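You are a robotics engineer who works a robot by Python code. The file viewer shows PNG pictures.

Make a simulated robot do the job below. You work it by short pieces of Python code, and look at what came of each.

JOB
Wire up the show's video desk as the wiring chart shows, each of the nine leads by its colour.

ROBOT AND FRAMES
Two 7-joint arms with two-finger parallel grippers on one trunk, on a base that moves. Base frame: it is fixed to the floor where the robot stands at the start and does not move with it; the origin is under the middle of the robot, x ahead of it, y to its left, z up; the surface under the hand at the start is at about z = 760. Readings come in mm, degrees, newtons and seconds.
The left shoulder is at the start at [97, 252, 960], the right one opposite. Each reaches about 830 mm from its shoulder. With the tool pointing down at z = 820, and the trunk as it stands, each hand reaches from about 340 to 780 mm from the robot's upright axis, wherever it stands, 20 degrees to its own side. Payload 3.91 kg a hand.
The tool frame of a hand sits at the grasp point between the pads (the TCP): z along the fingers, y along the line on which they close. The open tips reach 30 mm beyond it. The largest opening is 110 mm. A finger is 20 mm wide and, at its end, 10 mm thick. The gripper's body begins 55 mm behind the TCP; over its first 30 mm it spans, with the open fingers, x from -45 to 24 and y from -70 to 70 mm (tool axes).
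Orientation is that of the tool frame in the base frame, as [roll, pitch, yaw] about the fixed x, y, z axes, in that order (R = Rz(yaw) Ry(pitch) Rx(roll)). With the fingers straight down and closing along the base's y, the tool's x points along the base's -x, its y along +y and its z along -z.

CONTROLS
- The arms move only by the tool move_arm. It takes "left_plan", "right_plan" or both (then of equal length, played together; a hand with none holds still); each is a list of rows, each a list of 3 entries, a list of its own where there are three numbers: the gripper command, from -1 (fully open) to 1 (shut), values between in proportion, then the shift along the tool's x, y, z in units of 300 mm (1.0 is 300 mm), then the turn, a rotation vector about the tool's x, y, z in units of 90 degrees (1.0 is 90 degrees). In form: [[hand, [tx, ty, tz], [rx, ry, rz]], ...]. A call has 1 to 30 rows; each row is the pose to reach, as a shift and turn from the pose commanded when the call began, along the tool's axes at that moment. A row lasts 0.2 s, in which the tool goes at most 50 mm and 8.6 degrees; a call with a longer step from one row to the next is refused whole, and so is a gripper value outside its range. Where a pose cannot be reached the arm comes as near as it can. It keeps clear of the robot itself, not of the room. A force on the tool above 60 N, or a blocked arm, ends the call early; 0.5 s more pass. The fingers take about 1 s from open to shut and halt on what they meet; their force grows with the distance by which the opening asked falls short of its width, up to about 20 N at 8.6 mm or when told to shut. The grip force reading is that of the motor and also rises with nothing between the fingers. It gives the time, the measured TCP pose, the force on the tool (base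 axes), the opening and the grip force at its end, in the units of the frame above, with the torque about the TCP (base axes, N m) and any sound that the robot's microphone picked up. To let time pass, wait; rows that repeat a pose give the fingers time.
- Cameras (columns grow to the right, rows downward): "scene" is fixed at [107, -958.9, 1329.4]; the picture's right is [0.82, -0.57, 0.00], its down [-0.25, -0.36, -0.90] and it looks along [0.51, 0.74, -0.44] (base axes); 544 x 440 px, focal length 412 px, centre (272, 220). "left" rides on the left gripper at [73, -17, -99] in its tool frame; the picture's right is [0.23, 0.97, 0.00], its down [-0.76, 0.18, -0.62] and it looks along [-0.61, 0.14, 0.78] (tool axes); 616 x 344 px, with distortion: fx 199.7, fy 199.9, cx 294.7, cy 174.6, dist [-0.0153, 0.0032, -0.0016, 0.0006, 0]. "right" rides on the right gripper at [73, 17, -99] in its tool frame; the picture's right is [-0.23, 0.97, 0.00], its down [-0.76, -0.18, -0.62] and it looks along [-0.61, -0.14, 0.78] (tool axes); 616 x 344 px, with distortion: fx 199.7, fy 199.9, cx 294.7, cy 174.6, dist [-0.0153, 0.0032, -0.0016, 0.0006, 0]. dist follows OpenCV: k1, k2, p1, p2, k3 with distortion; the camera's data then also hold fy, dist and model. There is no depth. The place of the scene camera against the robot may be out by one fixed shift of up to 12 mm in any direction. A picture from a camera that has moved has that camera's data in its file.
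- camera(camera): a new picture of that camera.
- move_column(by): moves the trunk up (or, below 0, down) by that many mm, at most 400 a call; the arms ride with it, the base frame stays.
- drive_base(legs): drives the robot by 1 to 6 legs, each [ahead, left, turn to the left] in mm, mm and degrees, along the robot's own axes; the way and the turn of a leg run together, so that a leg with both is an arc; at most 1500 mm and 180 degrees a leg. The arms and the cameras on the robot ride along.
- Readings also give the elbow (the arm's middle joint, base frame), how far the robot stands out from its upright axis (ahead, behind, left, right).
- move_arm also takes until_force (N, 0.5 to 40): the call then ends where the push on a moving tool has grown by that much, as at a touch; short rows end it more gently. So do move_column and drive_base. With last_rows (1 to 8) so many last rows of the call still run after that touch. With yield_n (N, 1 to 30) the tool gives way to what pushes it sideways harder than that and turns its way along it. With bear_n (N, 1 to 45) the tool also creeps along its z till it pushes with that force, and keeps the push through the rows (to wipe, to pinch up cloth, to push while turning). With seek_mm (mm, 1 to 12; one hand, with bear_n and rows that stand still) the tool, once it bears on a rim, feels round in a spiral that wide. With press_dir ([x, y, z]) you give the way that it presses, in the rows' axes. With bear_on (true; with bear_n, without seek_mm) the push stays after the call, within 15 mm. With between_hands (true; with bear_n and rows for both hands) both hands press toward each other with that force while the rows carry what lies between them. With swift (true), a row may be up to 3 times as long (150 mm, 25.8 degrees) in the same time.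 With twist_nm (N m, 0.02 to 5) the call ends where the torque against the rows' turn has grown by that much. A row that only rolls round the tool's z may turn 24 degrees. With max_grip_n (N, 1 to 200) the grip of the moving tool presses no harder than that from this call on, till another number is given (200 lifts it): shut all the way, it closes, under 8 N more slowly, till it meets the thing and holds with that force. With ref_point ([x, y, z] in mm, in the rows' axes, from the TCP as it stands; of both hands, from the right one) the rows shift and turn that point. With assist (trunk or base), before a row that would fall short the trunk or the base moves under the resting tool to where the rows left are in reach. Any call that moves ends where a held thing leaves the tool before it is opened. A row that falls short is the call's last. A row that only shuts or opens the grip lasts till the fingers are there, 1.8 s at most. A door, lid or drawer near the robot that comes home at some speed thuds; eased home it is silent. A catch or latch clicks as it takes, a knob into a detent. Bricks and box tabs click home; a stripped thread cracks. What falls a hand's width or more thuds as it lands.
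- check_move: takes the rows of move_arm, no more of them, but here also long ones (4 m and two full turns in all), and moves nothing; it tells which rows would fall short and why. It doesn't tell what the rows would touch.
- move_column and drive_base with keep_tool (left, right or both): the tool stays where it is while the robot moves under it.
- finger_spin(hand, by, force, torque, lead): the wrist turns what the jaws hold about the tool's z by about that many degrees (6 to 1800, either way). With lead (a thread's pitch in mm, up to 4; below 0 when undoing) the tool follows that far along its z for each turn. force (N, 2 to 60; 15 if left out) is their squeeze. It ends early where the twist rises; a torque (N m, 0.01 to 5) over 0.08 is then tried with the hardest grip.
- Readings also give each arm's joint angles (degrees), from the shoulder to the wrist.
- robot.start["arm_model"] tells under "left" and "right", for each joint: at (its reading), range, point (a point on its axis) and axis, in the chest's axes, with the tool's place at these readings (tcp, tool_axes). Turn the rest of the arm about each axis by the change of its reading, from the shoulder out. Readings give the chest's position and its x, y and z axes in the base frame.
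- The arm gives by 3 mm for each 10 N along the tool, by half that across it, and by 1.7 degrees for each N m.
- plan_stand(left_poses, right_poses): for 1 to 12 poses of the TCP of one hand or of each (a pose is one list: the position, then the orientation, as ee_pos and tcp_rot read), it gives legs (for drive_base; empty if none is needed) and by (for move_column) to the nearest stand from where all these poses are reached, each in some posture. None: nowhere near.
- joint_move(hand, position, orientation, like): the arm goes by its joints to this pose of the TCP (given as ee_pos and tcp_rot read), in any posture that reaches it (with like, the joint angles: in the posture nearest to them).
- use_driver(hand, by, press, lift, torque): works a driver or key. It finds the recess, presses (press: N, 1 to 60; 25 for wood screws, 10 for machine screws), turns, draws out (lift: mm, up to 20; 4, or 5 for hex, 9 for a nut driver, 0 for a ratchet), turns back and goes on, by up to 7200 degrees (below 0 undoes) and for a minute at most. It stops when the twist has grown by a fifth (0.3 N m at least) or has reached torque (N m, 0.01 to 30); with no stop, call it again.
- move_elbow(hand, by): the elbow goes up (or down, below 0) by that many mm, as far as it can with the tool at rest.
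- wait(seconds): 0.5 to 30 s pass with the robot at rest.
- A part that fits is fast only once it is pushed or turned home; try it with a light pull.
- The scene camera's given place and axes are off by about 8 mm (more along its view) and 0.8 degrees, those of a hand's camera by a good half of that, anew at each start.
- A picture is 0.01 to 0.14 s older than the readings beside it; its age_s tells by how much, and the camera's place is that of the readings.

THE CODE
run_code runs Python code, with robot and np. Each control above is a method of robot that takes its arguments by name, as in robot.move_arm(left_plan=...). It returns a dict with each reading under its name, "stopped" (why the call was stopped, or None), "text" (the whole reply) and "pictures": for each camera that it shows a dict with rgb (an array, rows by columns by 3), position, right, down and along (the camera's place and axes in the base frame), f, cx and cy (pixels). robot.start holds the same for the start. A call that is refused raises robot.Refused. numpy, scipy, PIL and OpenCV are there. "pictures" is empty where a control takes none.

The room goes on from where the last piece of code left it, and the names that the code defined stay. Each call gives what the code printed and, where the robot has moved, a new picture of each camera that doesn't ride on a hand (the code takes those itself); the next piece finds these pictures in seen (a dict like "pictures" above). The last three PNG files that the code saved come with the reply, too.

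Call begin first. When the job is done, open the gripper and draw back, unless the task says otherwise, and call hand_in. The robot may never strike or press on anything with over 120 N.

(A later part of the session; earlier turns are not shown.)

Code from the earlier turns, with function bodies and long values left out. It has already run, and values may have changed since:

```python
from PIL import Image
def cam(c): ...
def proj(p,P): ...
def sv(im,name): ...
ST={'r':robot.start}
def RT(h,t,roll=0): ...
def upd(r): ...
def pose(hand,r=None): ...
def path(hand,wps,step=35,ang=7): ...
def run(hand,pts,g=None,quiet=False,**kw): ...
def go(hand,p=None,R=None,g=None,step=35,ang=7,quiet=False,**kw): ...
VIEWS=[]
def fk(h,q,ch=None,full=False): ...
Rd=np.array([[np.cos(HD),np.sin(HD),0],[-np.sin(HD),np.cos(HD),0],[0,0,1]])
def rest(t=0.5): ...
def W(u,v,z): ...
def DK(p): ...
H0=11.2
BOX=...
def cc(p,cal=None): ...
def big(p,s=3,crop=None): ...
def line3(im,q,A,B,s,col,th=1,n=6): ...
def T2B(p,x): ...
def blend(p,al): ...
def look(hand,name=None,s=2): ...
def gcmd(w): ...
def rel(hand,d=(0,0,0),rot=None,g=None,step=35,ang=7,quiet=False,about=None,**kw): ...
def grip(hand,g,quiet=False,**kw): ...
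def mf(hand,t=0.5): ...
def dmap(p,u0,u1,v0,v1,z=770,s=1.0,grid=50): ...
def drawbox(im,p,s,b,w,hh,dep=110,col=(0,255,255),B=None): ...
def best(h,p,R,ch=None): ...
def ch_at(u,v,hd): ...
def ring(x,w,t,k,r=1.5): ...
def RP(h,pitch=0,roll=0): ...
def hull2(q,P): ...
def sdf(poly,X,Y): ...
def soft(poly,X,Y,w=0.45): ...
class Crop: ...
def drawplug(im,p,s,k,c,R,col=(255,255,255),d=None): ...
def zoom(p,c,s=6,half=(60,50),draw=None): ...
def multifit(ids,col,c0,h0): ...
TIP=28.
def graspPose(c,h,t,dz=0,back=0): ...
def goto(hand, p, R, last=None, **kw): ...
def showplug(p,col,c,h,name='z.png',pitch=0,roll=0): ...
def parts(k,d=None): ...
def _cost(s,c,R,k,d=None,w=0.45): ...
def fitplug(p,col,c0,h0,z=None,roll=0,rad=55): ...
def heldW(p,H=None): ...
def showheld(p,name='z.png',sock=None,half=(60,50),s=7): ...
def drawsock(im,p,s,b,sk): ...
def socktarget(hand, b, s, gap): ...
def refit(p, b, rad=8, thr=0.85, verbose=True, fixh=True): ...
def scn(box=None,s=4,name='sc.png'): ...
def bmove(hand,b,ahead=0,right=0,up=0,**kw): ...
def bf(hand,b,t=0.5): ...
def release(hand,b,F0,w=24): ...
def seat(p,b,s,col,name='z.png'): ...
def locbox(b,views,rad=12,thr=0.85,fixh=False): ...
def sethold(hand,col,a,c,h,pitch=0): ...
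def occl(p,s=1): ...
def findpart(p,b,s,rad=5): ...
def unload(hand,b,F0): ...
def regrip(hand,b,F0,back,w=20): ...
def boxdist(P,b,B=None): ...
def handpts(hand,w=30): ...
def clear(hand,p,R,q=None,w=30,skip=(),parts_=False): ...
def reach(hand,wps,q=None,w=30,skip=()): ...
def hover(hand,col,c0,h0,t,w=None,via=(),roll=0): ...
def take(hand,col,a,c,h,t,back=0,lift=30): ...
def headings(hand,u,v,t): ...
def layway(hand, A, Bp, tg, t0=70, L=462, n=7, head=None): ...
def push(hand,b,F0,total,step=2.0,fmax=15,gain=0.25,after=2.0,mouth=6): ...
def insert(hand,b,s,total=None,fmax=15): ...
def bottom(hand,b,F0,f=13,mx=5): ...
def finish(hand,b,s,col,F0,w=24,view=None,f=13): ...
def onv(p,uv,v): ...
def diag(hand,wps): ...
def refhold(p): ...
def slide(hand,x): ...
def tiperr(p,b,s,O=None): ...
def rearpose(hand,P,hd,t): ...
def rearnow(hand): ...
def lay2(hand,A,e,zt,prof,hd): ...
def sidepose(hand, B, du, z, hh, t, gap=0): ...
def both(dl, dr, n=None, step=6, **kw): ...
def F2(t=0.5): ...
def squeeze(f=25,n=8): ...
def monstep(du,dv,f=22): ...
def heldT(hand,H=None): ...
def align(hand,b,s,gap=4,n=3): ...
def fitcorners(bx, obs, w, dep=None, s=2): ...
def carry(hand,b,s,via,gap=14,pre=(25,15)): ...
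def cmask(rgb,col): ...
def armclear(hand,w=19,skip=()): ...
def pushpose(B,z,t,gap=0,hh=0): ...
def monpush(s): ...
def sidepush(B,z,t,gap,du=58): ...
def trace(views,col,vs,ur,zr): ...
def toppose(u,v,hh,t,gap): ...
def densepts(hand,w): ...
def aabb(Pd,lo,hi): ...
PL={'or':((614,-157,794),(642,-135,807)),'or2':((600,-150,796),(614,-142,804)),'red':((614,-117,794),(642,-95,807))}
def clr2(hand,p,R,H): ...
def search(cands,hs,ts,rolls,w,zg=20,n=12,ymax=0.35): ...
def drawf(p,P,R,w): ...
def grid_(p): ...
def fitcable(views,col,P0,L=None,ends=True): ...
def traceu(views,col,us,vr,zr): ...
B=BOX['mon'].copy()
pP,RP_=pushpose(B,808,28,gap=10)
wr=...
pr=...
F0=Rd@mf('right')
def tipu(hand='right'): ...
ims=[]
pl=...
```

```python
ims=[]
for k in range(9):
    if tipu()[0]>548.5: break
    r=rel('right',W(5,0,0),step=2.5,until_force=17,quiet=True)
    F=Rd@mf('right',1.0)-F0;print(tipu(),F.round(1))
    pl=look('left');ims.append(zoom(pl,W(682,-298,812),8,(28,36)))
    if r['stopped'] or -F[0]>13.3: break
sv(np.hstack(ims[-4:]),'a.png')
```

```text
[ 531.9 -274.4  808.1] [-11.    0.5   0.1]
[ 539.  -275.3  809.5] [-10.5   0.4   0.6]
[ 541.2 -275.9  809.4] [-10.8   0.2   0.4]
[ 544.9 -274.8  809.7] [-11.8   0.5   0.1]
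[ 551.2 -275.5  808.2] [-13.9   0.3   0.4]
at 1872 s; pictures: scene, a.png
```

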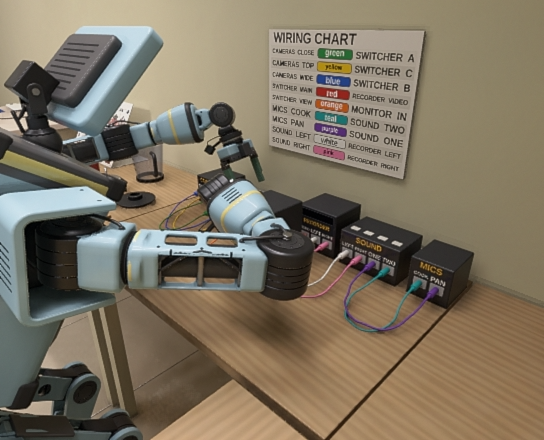

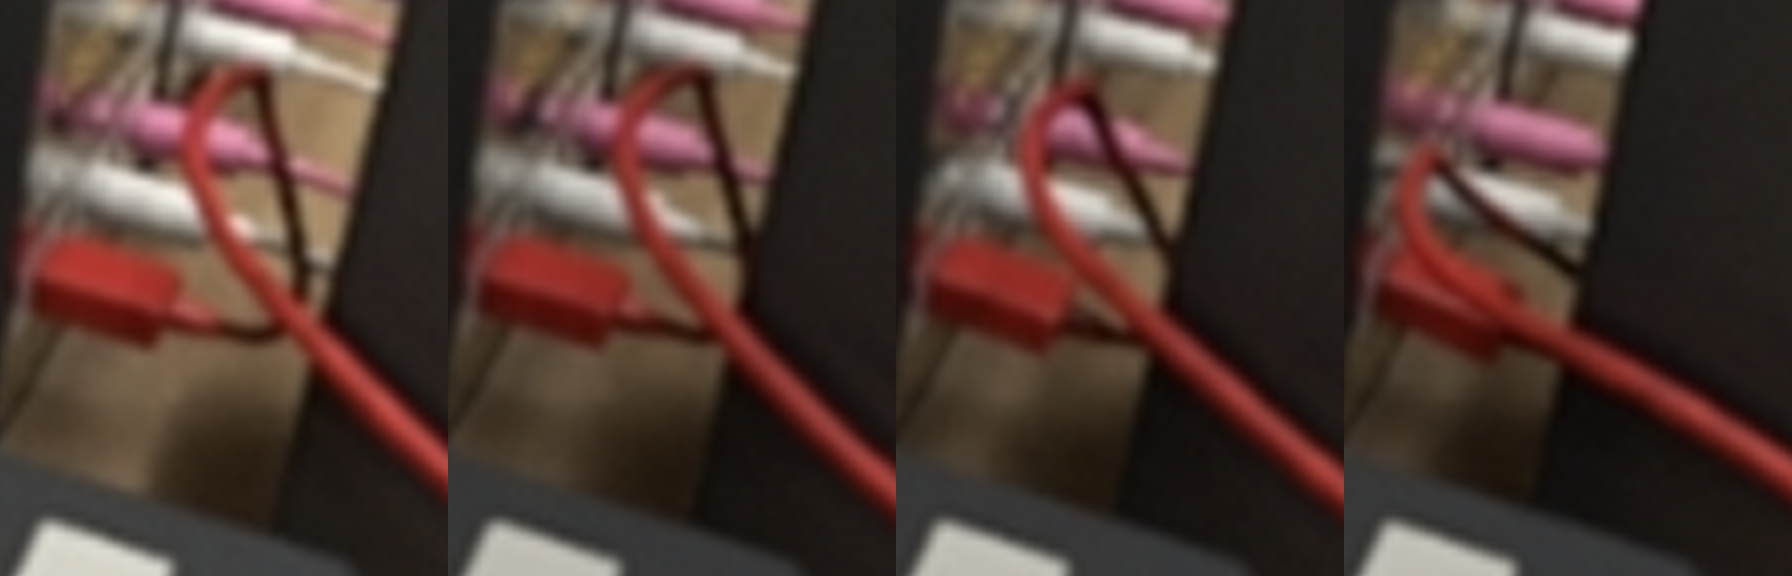

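```python
rel('right',W(-30,0,25),step=6,quiet=True)
BOX['mon'][:2]=W(550.5,-275,0)[:2];BOX['mon'][2]=H0
go('right',W(470,-300,880),RT(H0+10,25),quiet=True)
prF=look('right');im=big(prF,2);drawbox(im,prF,2,'mon',120,170,118);sv(im,'r2.png')
wr=[(W(500,-440,930),RT(H0+40,25)),(W(620,-450,930),RT(H0+75,22)),(W(680,-425,935),RT(H0+88,22))]
if reach('right',wr,w=80): run('right',path('right',wr,step=25,ang=6),quiet=True)
pr=look('right','r.png',2);pl=look('left')
def plugw(p):
    def d(im,s):
        q=cc(p);V_=lambda i,j,k:W(719.5-i*26,-304+(j-.5)*21,800.3+(k-.5)*11)
        for i in(0,1):
            for j in(0,1):
                line3(im,q,V_(i,j,0),V_(i,j,1),s,(255,255,0));line3(im,q,V_(i,0,j),V_(i,1,j),s,(255,255,0));line3(im,q,V_(0,i,j),V_(1,i,j),s,(255,255,0))
    return d
sv(np.hstack([zoom(pr,W(690,-304,810),12,(35,40),plugw(pr)),zoom(pl,W(690,-304,810),12,(35,40),plugw(pl))]),'a.png')
```

```text
reach err 0.0 margin 9.5 clear (25.1, 'rec', 'hand[ 10 -40  27]') [ 680. -425.  935.] q [129.  37. -78.  49. 104. -97. -72.]
at 1879 s; pictures: scene, r2.png, r.png, a.png
```

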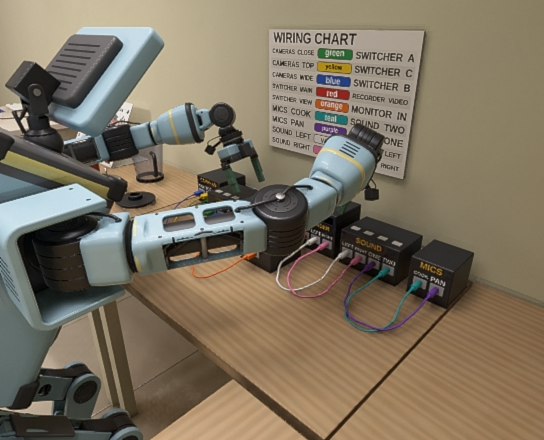

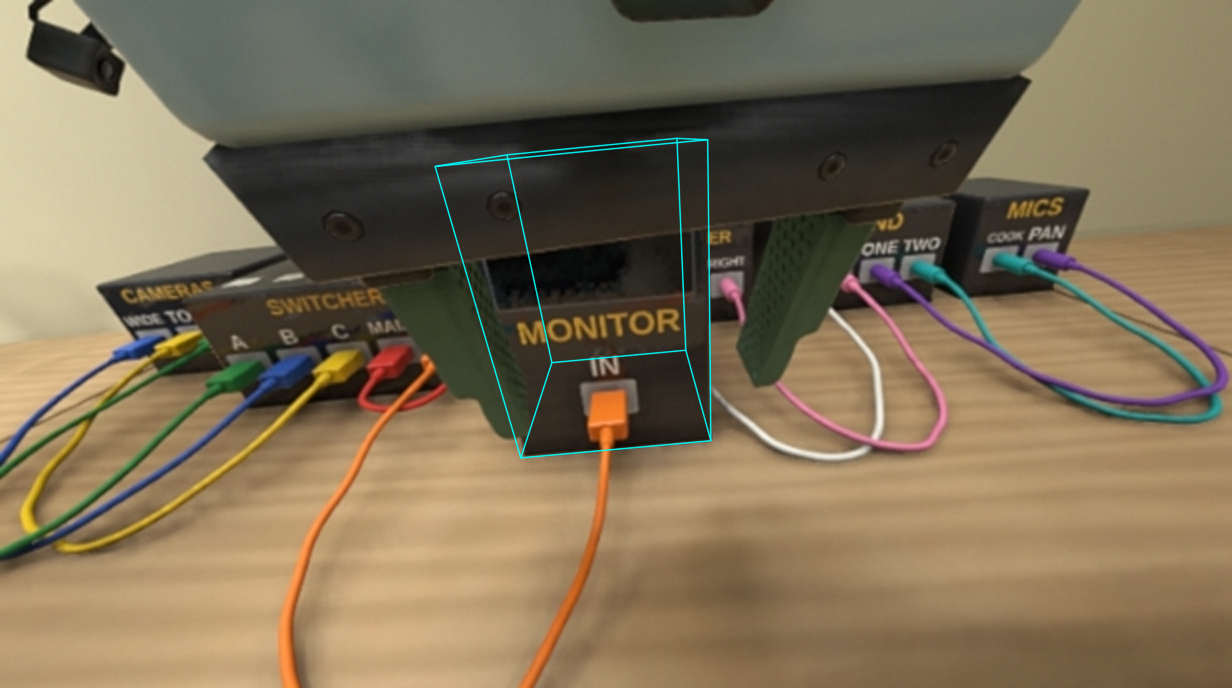

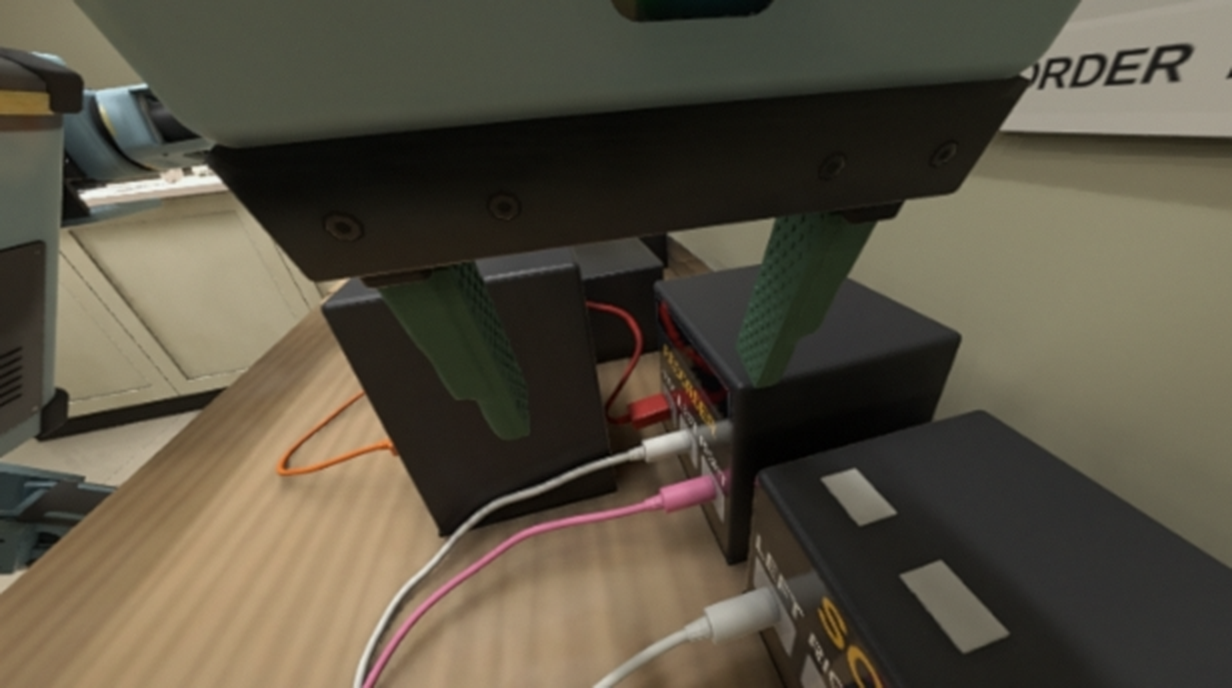

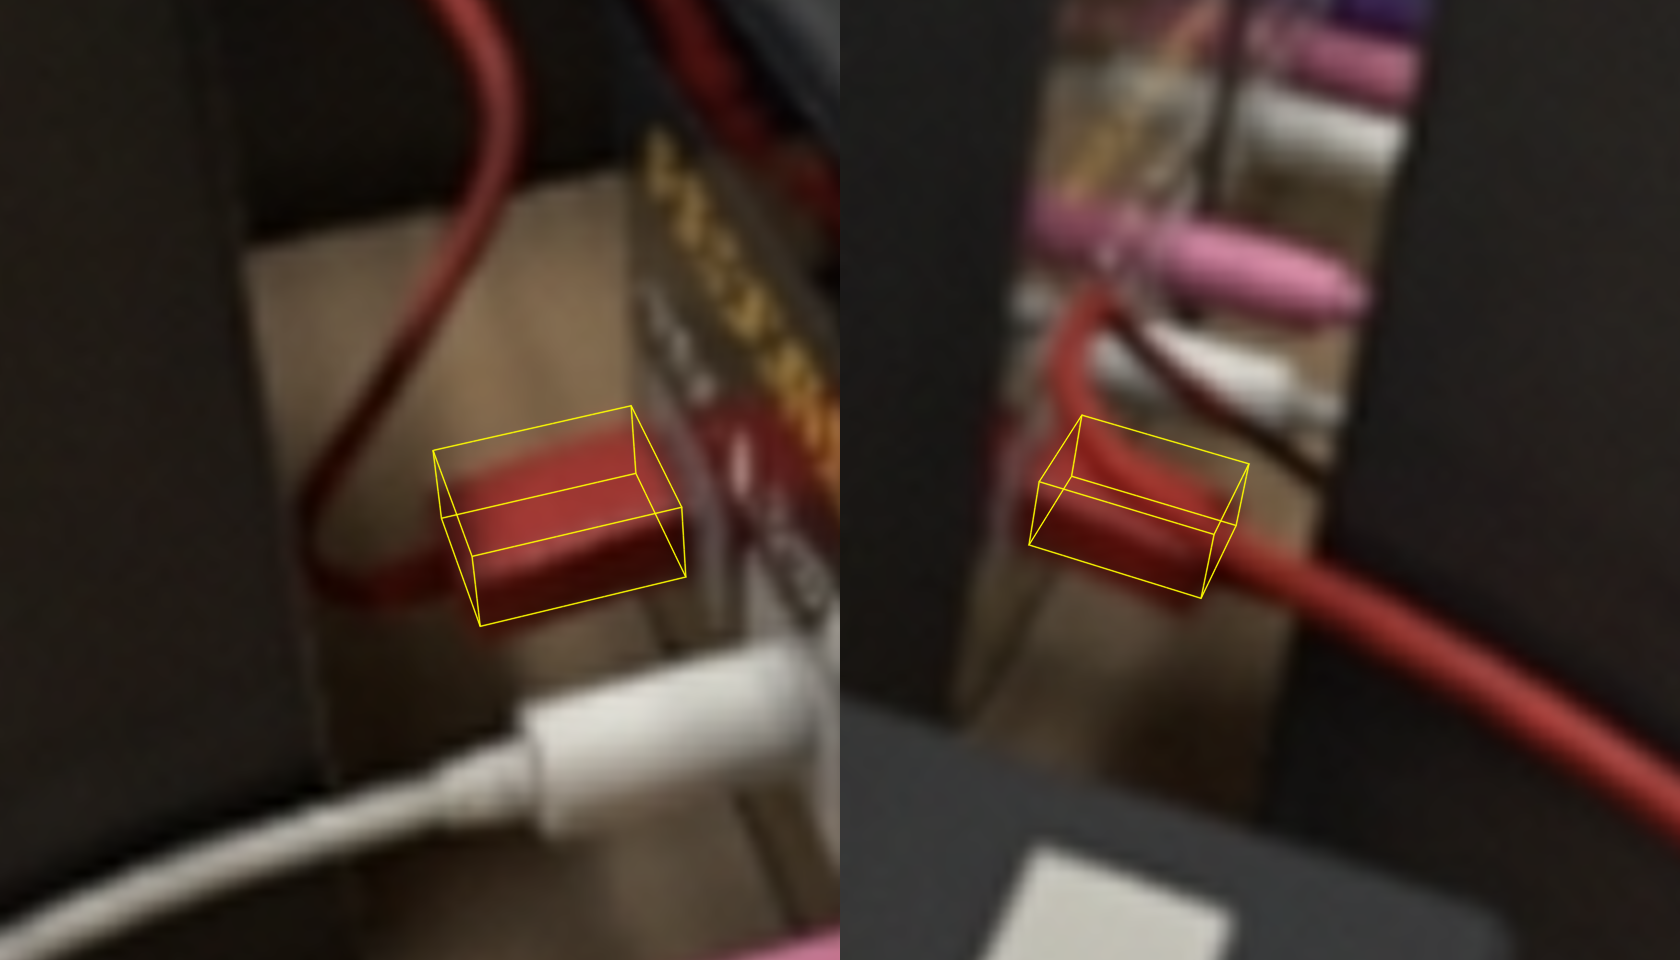

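```python
V=[pl]
grip('left',gcmd(100),quiet=True)
for w_ in((W(640,-145,935),RT(H0-78,22,5)),(W(600,-120,930),RT(H0-55,28,5)),(W(600,-140,915),RT(H0-40,35,0))):
    if reach('left',[w_],w=100):
        run('left',path('left',[w_],step=20,ang=6),quiet=True);V.append(look('left'))
T_=traceu(V,'red',range(580,690,8),(-250,-175),(812,890))
sv(np.vstack([np.hstack([big(p,2)[180:,400:1100] for p in V[i:i+2]]) for i in(0,2)]),'a.png')
```

```text
reach err 0.0 margin 29.0 clear (39.0, 'mon', 'hand[-10 -60  27]') [ 640. -145.  935.] q [128.   7. -77.  65.  90. -81. -21.]
reach err 0.0 margin 32.7 clear (38.9, 'mon', 'hand[-10 -60  27]') [ 630. -139.  934.] q [126.  17. -79.  90.  79. -76.  17.]
reach err 0.0 margin 39.8 clear (13.8, 'mon', 'hand[-10 -60  27]') [ 600. -140.  915.] q [123.  17. -79.  94.  68. -72.  39.]
580 -191.0 827.0 1.62
588 -191.0 837.0 1.63
596 -192.0 843.0 1.66
604 -194.0 845.0 1.65
612 -198.0 845.0 1.64
620 -199.0 849.0 1.66
628 -200.0 852.0 1.66
636 -203.0 852.0 1.65
644 -206.0 853.0 1.64
652 -208.0 854.0 1.65
660 -208.0 857.0 1.63
668 -214.0 854.0 1.6
676 -219.0 852.0 1.4
684 -222.0 853.0 1.54
at 1885 s; pictures: scene, a.png
```

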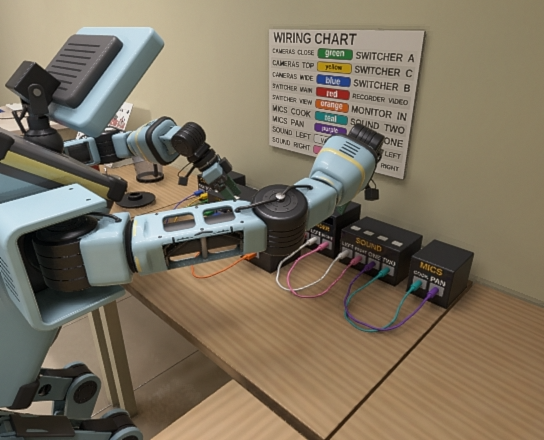

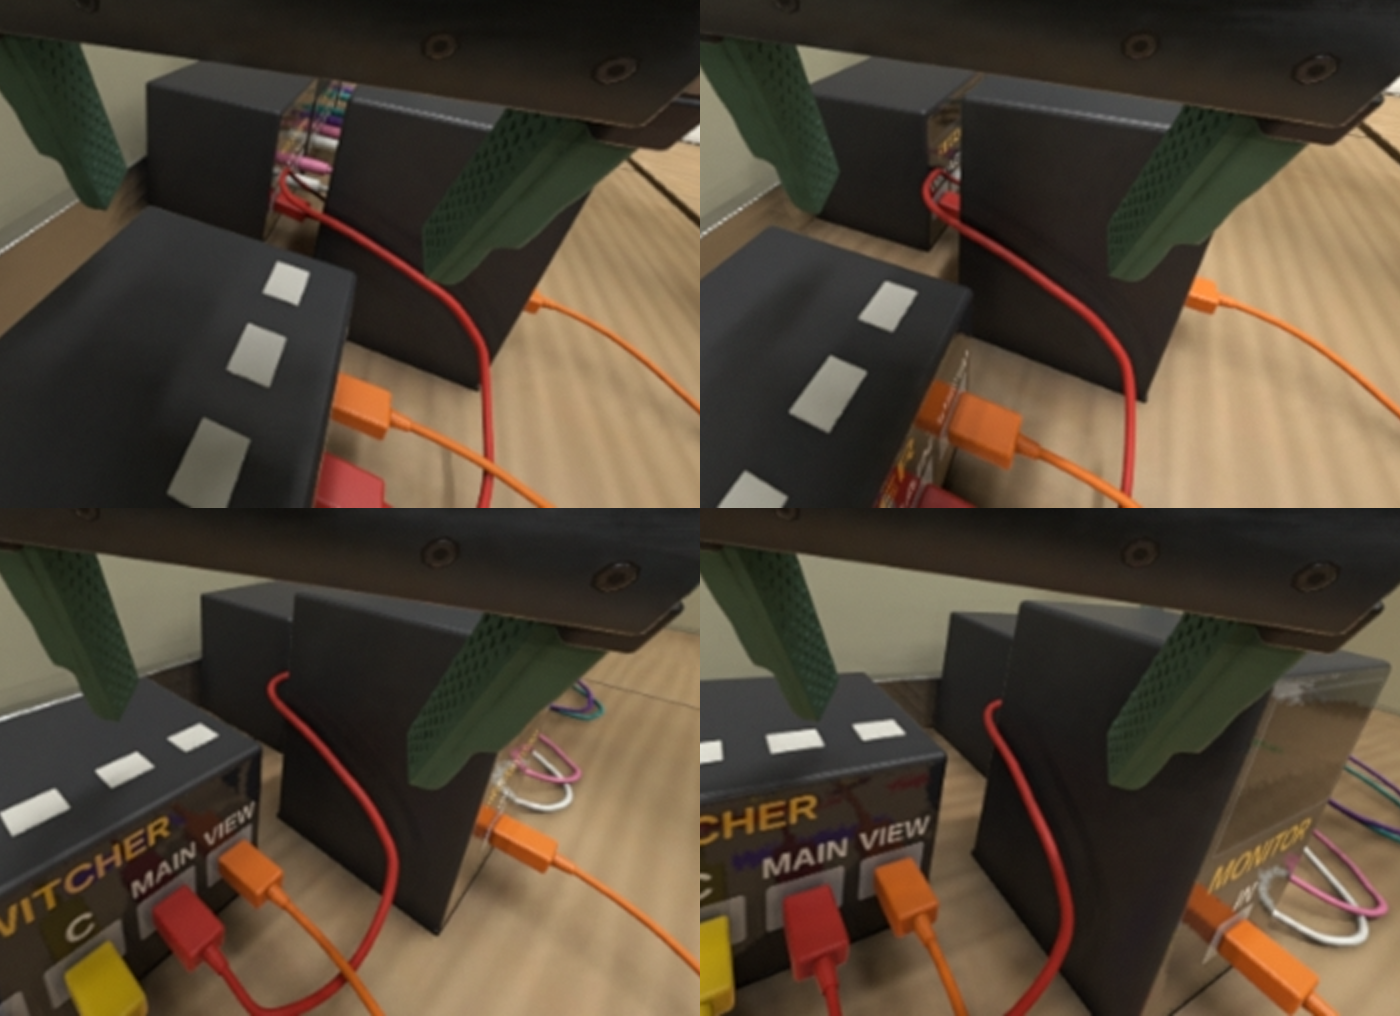

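```python
PL['orc']=((560,-160,780),(600,-143,803))
r1=search([((604,-194,845),(16,-5,4)),((620,-198,849),(16,-5,3)),((636,-203,852),(16,-5,2))],range(-50,11,10),(10,20,30,40,50,60),(-70,-55,-40,-25,0),14,zg=20,n=12,ymax=0.4)
```

```text
(np.float64(6.6), (604, -194, 845), -40, 60, -70, 3, -0.09, {'sw': 10, 'mon': 7, 'or': 25, 'or2': 25, 'red': 8, 'red2': 7, 'yel': 10, 'orc': 24, 'desk': 38}) ik 0.0 49
(np.float64(6.6), (604, -194, 845), -30, 50, -70, 3, -0.15, {'sw': 12, 'mon': 7, 'or': 27, 'or2': 27, 'red': 12, 'red2': 10, 'yel': 15, 'orc': 25, 'desk': 43}) ik 0.0 49
(np.float64(6.6), (604, -194, 845), 10, 60, -70, 3, -0.37, {'sw': 30, 'mon': 7, 'or': 32, 'or2': 35, 'red': 63, 'red2': 53, 'yel': 63, 'orc': 26, 'desk': 38}) ik 0.0 29
(np.float64(6.2), (604, -194, 845), -40, 60, -70, 0, -0.09, {'sw': 13, 'mon': 6, 'or': 25, 'or2': 25, 'red': 8, 'red2': 6, 'yel': 10, 'orc': 23, 'desk': 37}) ik 0.0 49
(np.float64(6.2), (604, -194, 845), -20, 40, -70, 3, -0.2, {'sw': 14, 'mon': 6, 'or': 27, 'or2': 29, 'red': 14, 'red2': 13, 'yel': 19, 'orc': 27, 'desk': 47}) ik 0.0 49
(np.float64(6.2), (604, -194, 845), 0, 10, -70, 0, -0.32, {'sw': 7, 'mon': 6, 'or': 27, 'or2': 31, 'red': 14, 'red2': 16, 'yel': 22, 'orc': 29, 'desk': 56}) ik 0.0 45
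(np.float64(6.1), (604, -194, 845), -30, 60, -70, 3, -0.15, {'sw': 27, 'mon': 6, 'or': 27, 'or2': 27, 'red': 13, 'red2': 11, 'yel': 16, 'orc': 18, 'desk': 38}) ik 0.0 44
(np.float64(6.0), (604, -194, 845), -10, 30, -70, 3, -0.26, {'sw': 16, 'mon': 6, 'or': 27, 'or2': 30, 'red': 15, 'red2': 15, 'yel': 21, 'orc': 28, 'desk': 50}) ik 0.0 49
(np.float64(5.9), (604, -194, 845), 0, 20, -70, 3, -0.32, {'sw': 19, 'mon': 6, 'or': 27, 'or2': 31, 'red': 16, 'red2': 17, 'yel': 22, 'orc': 29, 'desk': 53}) ik 0.0 48
(np.float64(5.9), (604, -194, 845), 10, 10, -70, 3, -0.37, {'sw': 19, 'mon': 6, 'or': 27, 'or2': 31, 'red': 15, 'red2': 17, 'yel': 21, 'orc': 30, 'desk': 56}) ik 0.0 48
(np.float64(5.8), (604, -194, 845), -10, 20, -70, -3, -0.26, {'sw': 8, 'mon': 6, 'or': 27, 'or2': 30, 'red': 14, 'red2': 15, 'yel': 21, 'orc': 28, 'desk': 53}) ik 0.0 46
(np.float64(5.8), (604, -194, 845), 10, 50, -70, 3, -0.37, {'sw': 29, 'mon': 6, 'or': 32, 'or2': 34, 'red': 56, 'red2': 42, 'yel': 49, 'orc': 24, 'desk': 43}) ik 0.0 33
at 1885 s; pictures: none, as the robot has not moved
```

```python
RG=RT(H0-12,42,-68);pG=W(604,-194,845)-RG@np.array([3,0,20]);print((Rd@RG).round(2),DK(pG))
Hd=densepts('left',18)
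for d in((0,0,0),(-40,8,12),(-15,22,10)): print({k:round(v) for k,v in clr2('left',pG+W(*d),RG,Hd).items()})
grip('left',gcmd(18),quiet=True)
pH=pG-RG[:,2]*26
wl=[(W(560,-135,915),RT(H0-30,38,-20)),(pH+W(-10,10,20),RG),(pH,RG)]
if reach('left',wl,w=18):
    run('left',path('left',wl,step=15,ang=6),quiet=True);pl=look('left','l.png',2)
    CAB2=T_
    sv(zoom(pl,W(604,-194,845),7,(75,60),drawf(pl,pG-RG[:,2]*8,RG,18)),'b.png')
```

```text
[[-0.86  0.08  0.51]
 [-0.45  0.37 -0.81]
 [-0.25 -0.93 -0.28]] [ 596.34 -176.38  851.32]
{'sw': 28, 'mon': 4, 'or': 27, 'or2': 29, 'red': 21, 'red2': 20, 'yel': 24, 'orc': 23, 'desk': 48}
{'sw': 63, 'mon': 12, 'or': 52, 'or2': 50, 'red': 55, 'red2': 49, 'yel': 44, 'orc': 37, 'desk': 60}
{'sw': 38, 'mon': 26, 'or': 34, 'or2': 36, 'red': 44, 'red2': 42, 'yel': 31, 'orc': 32, 'desk': 58}
reach err 0.0 margin 34.1 clear (26.3, 'mon', 'hand[ 10 -19  27]') [ 583. -155.  859.] q [ 86.  24. -60. 106.  43. -35.  90.]
at 1892 s; pictures: scene, l.png, b.png
```

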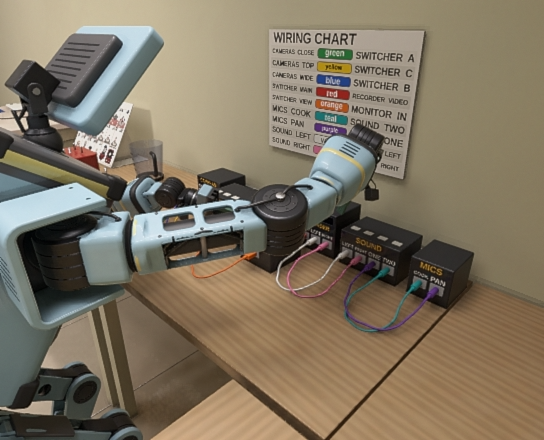

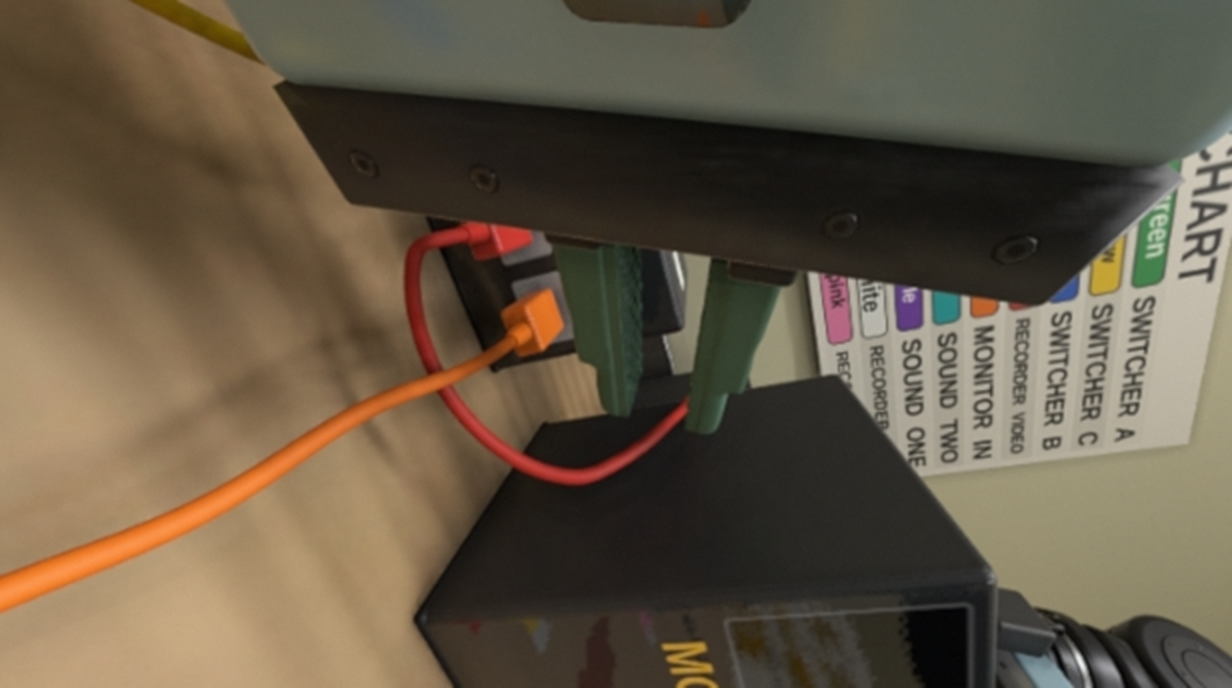

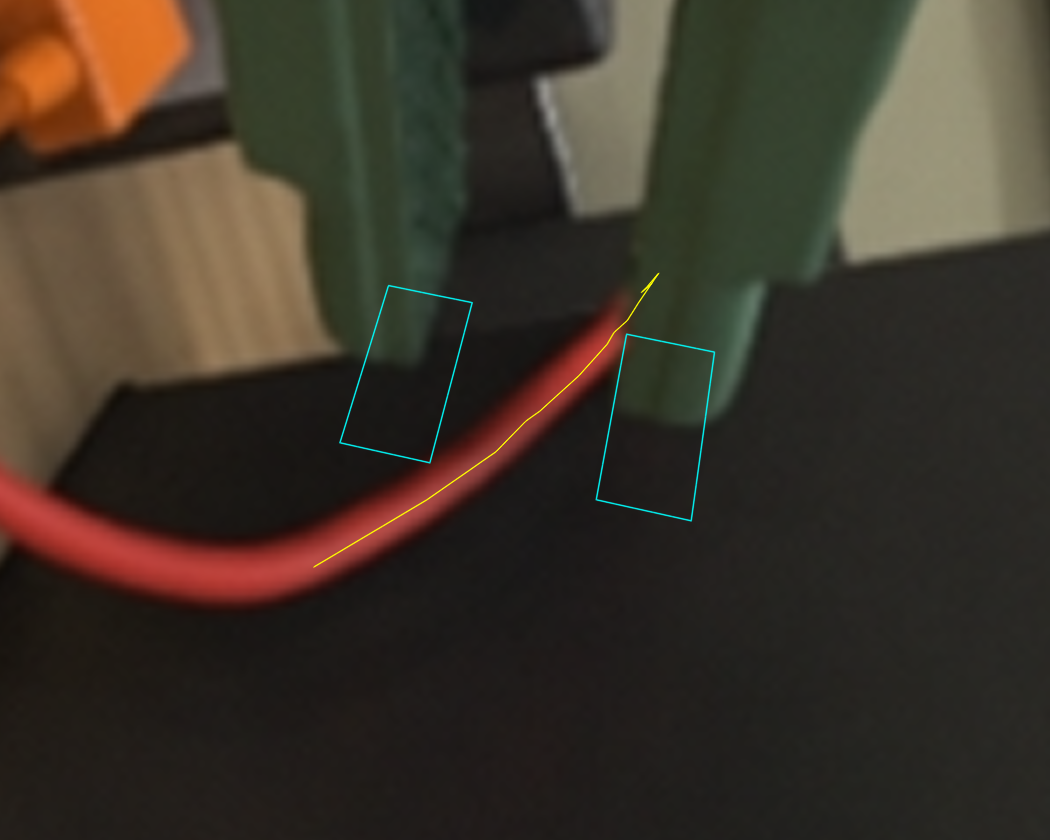

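```python
grip('left',gcmd(22),quiet=True)
go('left',pG+W(4,0,0),RG,step=4,until_force=2.5,quiet=True)
F0=Rd@mf('left')
r=grip('left',1,max_grip_n=12,quiet=True);print(r['left_width'])
ims=[zoom(look('right'),W(690,-304,810),9,(30,40),plugw(pr))]
for k in range(9):
    r=rel('left',W(-6,3,2.5),step=2,quiet=True,until_force=3)
    F=Rd@mf('left')-F0;print(DK(pose('left')[0]).round(1),F.round(2),ST['r']['left_width'])
    pr=look('right');ims.append(zoom(pr,W(690,-304,810),9,(30,40),plugw(pr)))
    if r['stopped'] or np.linalg.norm(F)>3: break
sv(np.hstack([ims[0]]+ims[-2:]),'a.png');pl=look('left','l.png',2)
```

```text
3.8
[ 592.1 -173.6  855.1] [-0.4 -0.1 -0.4] 3.8
[ 588.3 -170.4  856.8] [-0.05 -0.43 -0.2 ] 3.8
[ 581.9 -167.3  859.7] [-0.16  0.38 -0.35] 3.8
[ 575.6 -165.8  863.6] [ 0.05 -0.06 -0.68] 3.8
[ 569.1 -162.4  863.4] [ 1.07 -0.42 -0.62] 3.8
[ 565.  -160.4  868. ] [ 1.83 -1.   -1.54] 3.8
[ 560.1 -161.2  872.1] [ 4.34 -1.24 -1.78] 3.8
at 1913 s; hardest press of base, trunk or arm so far: 34 N; pictures: scene, a.png, l.png
```

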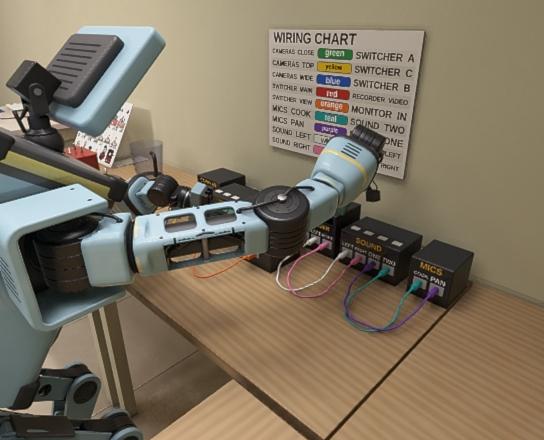

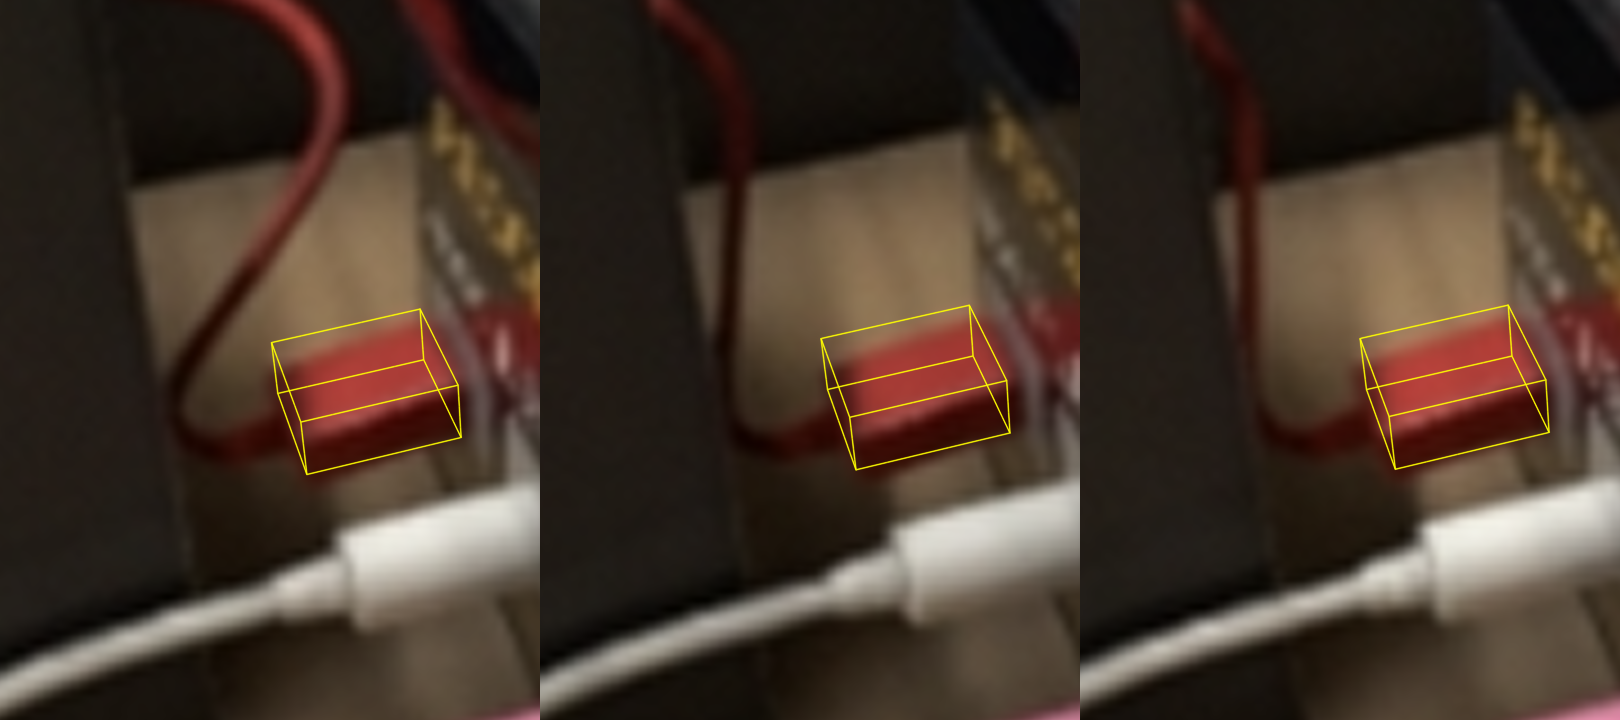

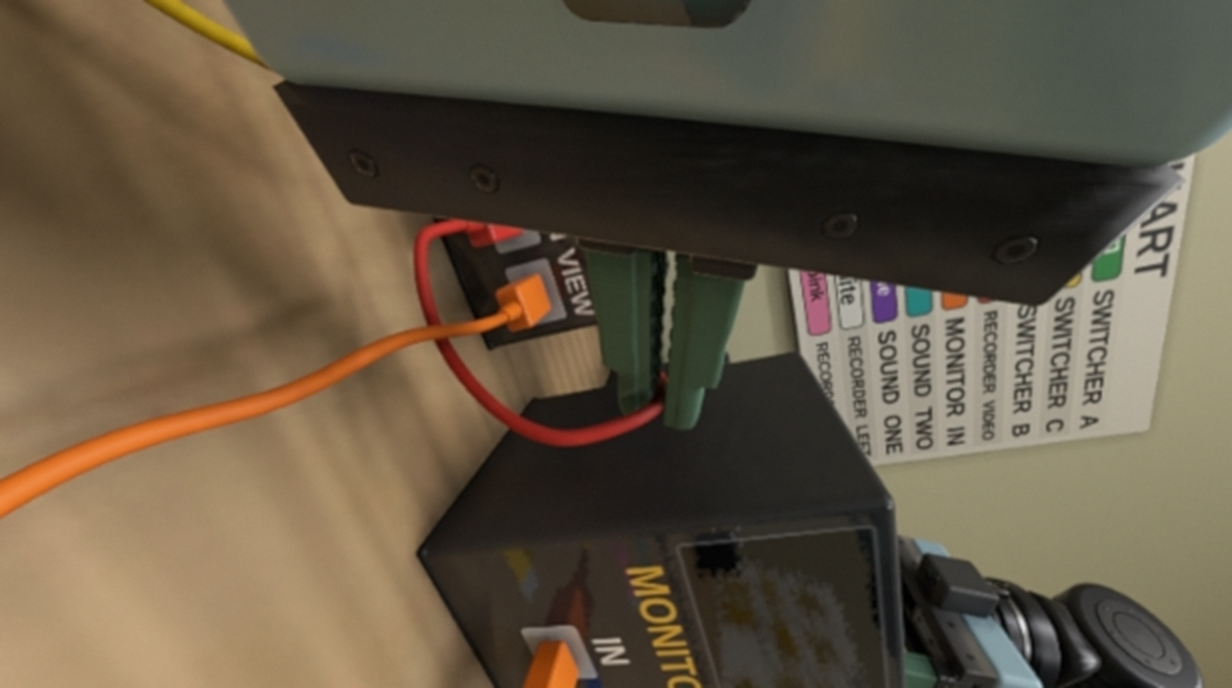

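```python
r=rest(0.5)
print(r['text'])
for h in('left','right'):
    q=np.array(r[h+'_joint angles']);pts=fk(h,q,full=True)[2];print(h,q.round(),np.array([DK(p) for p in pts]).round())
ps=scn((60,100,330,300),5)
```

```text
time: 1913.2
left_ee_pos: [580.6, -49.2, 872.3]
left_tcp_rot: [-106.5, 14.5, -140.7]
left_ft_force: [4.1, -0.9, -1.1]
left_mean force: [4.05, -0.19, -1.12]
left_wrist_torque: [0.02, -0.01, 0.03]
left_width: 3.8
left_gripper_force: 12.8
left_joint angles: [83.8, 24.2, -58.8, 111.6, 38.2, -39.5, 93.7]
left_elbow: [281.0, 324.4, 824.4]
right_ee_pos: [751.9, -287.4, 929.6]
right_tcp_rot: [179.9, 22.0, -80.8]
right_ft_force: [0.1, 0.6, 0.4]
right_mean force: [-0.06, -0.07, -0.11]
right_wrist_torque: [0.01, 0.02, 0.02]
right_width: 79.8
right_gripper_force: 0.2
right_joint angles: [126.0, 36.2, -71.9, 48.9, 99.7, -98.9, -71.9]
right_elbow: [476.3, -442.5, 1034.0]
the left forearm leant on something, up to 34 N
trunk travel left (down, up): [-279.0, 235.0]
robot x, y, heading: [31.5, -100.1, 11.3]
stands out: [727.0, 318.0, 435.0, 500.0]
chest position: [98.3, -88.8, 1031.7]
chest axes: [[0.8056, 0.1636, -0.5694], [-0.1969, 0.9804, 0.0031], [0.5588, 0.1096, 0.822]]
hardest press of base, trunk or arm so far: 34 N
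left [ 84.  24. -59. 112.  38. -40.  94.] [[  95.   76. 1021.]
 [  95.  146. 1021.]
 [ 164.  187.  962.]
 [ 342.  260.  827.]
 [ 399.  177.  849.]
 [ 463.   -6.  925.]
 [ 492.  -51.  910.]]
right [126.  36. -72.  49. 100. -99. -72.] [[  96. -288. 1020.]
 [  96. -358. 1020.]
 [ 177. -417. 1021.]
 [ 382. -531. 1035.]
 [ 482. -541. 1054.]
 [ 680. -501. 1107.]
 [ 681. -480. 1056.]]
at 1913 s; hardest press of base, trunk or arm so far: 34 N; pictures: scene, sc.png
```

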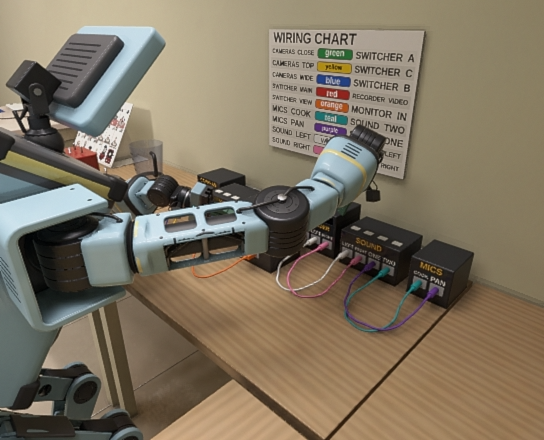

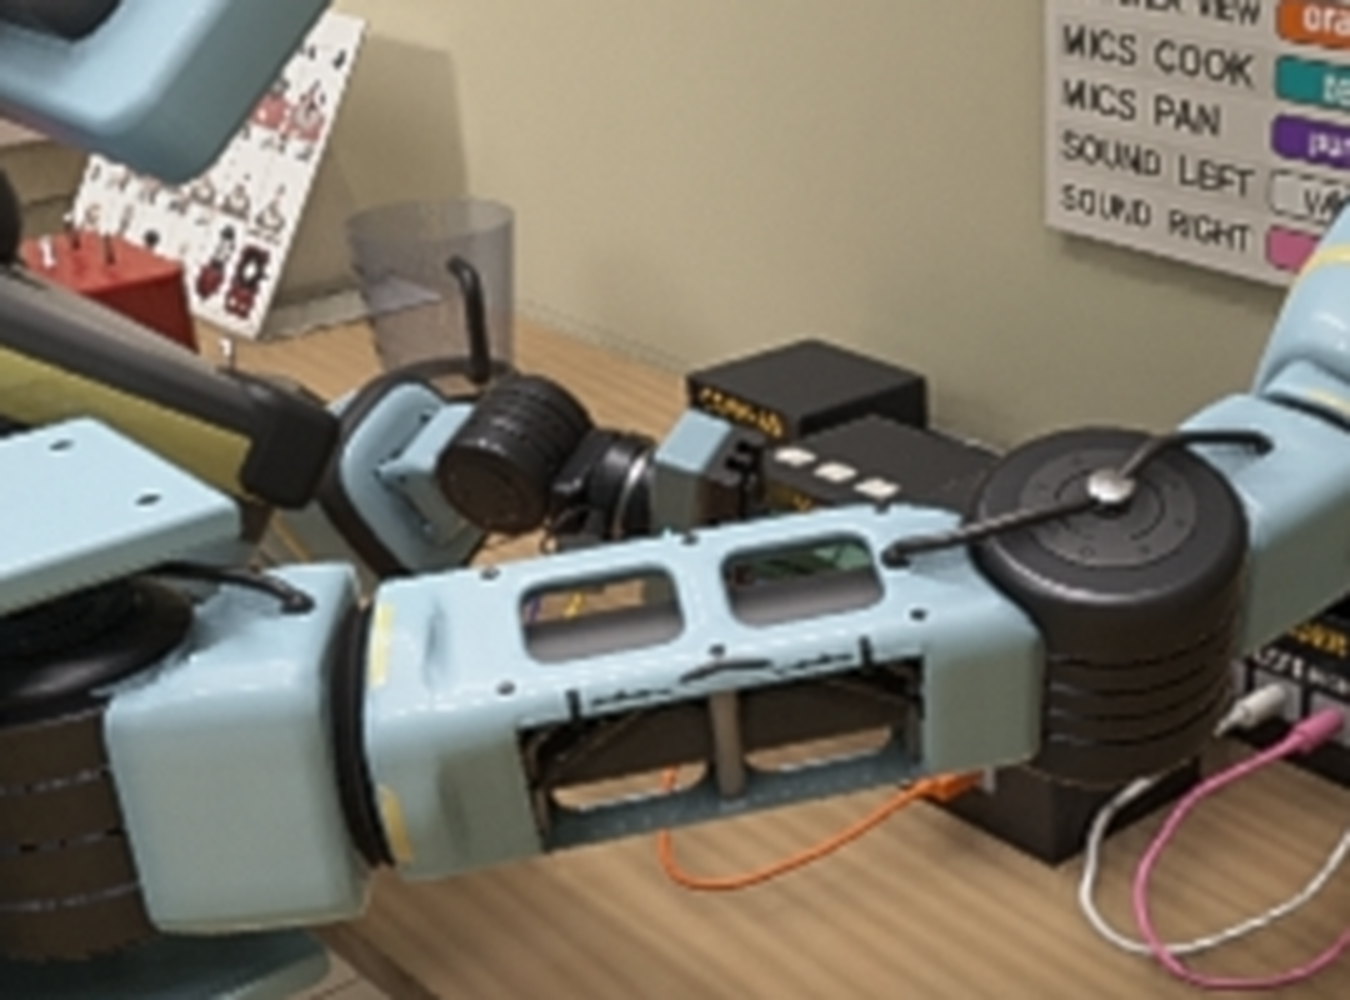

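```python
r=upd(robot.move_elbow(hand='left',by=90));print(r['text'])
r=rest(1.0);print([l for l in r['text'].split('\n') if 'lean' in l or 'elbow' in l or 'mean' in l or 'hardest' in l])
```

```text
time: 1913.9
left_ee_pos: [579.4, -49.3, 871.8]
left_tcp_rot: [-106.2, 14.3, -140.5]
left_ft_force: [3.3, 0.3, -1.0]
left_wrist_torque: [0.03, 0.0, 0.03]
left_width: 3.8
left_gripper_force: 12.5
left_joint angles: [84.6, 24.3, -60.1, 111.3, 37.3, -38.7, 95.6]
left_elbow: [284.7, 326.3, 829.3]
left hand out of reach, approached as far as the arm can: row 1
right_ee_pos: [750.9, -285.3, 930.9]
right_tcp_rot: [179.9, 22.2, -80.7]
right_ft_force: [0.3, -0.2, -0.1]
right_wrist_torque: [-0.01, -0.01, 0.0]
right_width: 79.8
right_gripper_force: 0.1
right_joint angles: [126.0, 36.2, -71.9, 48.9, 99.7, -98.9, -71.9]
right_elbow: [474.6, -441.4, 1032.0]
the left forearm leant on something, up to 50 N
trunk travel left (down, up): [-280.0, 235.0]
robot x, y, heading: [31.4, -99.7, 11.3]
stands out: [725.0, 319.0, 435.0, 499.0]
chest position: [94.5, -87.3, 1030.3]
chest axes: [[0.8065, 0.1642, -0.568], [-0.1977, 0.9803, 0.0027], [0.5572, 0.1101, 0.823]]
hardest press of base, trunk or arm so far: 45 N
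stops so far: 1
stopped (left hand): the arm was blocked (forearm on something outside); the commanded pose is now the measured one
['left_mean force: [1.91, 0.08, -0.82]', 'left_elbow: [284.9, 324.1, 829.8]', 'right_mean force: [0.1, 0.03, -0.13]', 'right_elbow: [475.6, -441.3, 1038.0]', 'the left forearm leant on something, up to 31 N', 'hardest press of base, trunk or arm so far: 45 N']
at 1915 s; hardest press of base, trunk or arm so far: 45 N; pictures: scene
```

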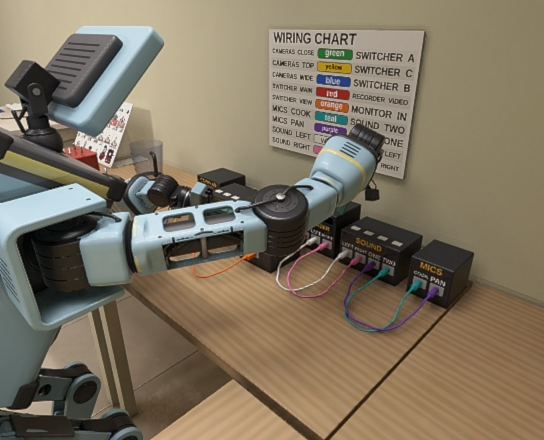

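```python
ps=cam('scene')
def ray(p,x,y):
    d=np.array(p['right'])*(x-p['cx'])/p['f']+np.array(p['down'])*(y-p['cy'])/p['f']+np.array(p['along']);return np.array(p['position']),d
for nm,(x,y) in dict(lid=(137,198),lidL=(118,199),lidR=(155,198),jar=(150,177)).items():
    o,d=ray(ps,x,y);print(nm,DK(o+d*(770-o[2])/d[2]).round())
st=robot.start['pictures']['scene']
im=Image.fromarray(st['rgb']).crop((40,110,260,280));im.resize((im.width*6,im.height*6),Image.LANCZOS).save('a.png')
# earlier hand views that show the place of the elbow
cand=[]
for p in VIEWS:
    q=cc(p);P=W(380,290,790);uv=proj(q,P);d=(P-np.array(q['position']))@np.array(q['along'])
    if d>50 and 40<uv[0]<576 and 10<uv[1]<190: cand.append((round(d),p['id'],p['hand'],uv.round()))
print(sorted(cand,key=lambda c:c[0])[:12])
```

```text
lid [540. 307. 770.]
lidL [489. 347. 770.]
lidR [584. 262. 770.]
jar [685. 466. 770.]
[(245, 58, 'left', array([520.,  91.])), (266, 31, 'left', array([512., 135.])), (333, 34, 'left', array([474., 127.])), (456, 203, 'right', array([554., 121.])), (467, 205, 'right', array([539., 124.])), (469, 356, 'right', array([543., 124.])), (480, 358, 'right', array([526., 130.])), (481, 207, 'right', array([518., 128.])), (487, 209, 'right', array([505., 131.])), (500, 211, 'right', array([489., 134.])), (507, 263, 'right', array([496., 135.])), (517, 265, 'right', array([482., 138.]))]
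at 1915 s; hardest press of base, trunk or arm so far: 45 N; pictures: a.png
```

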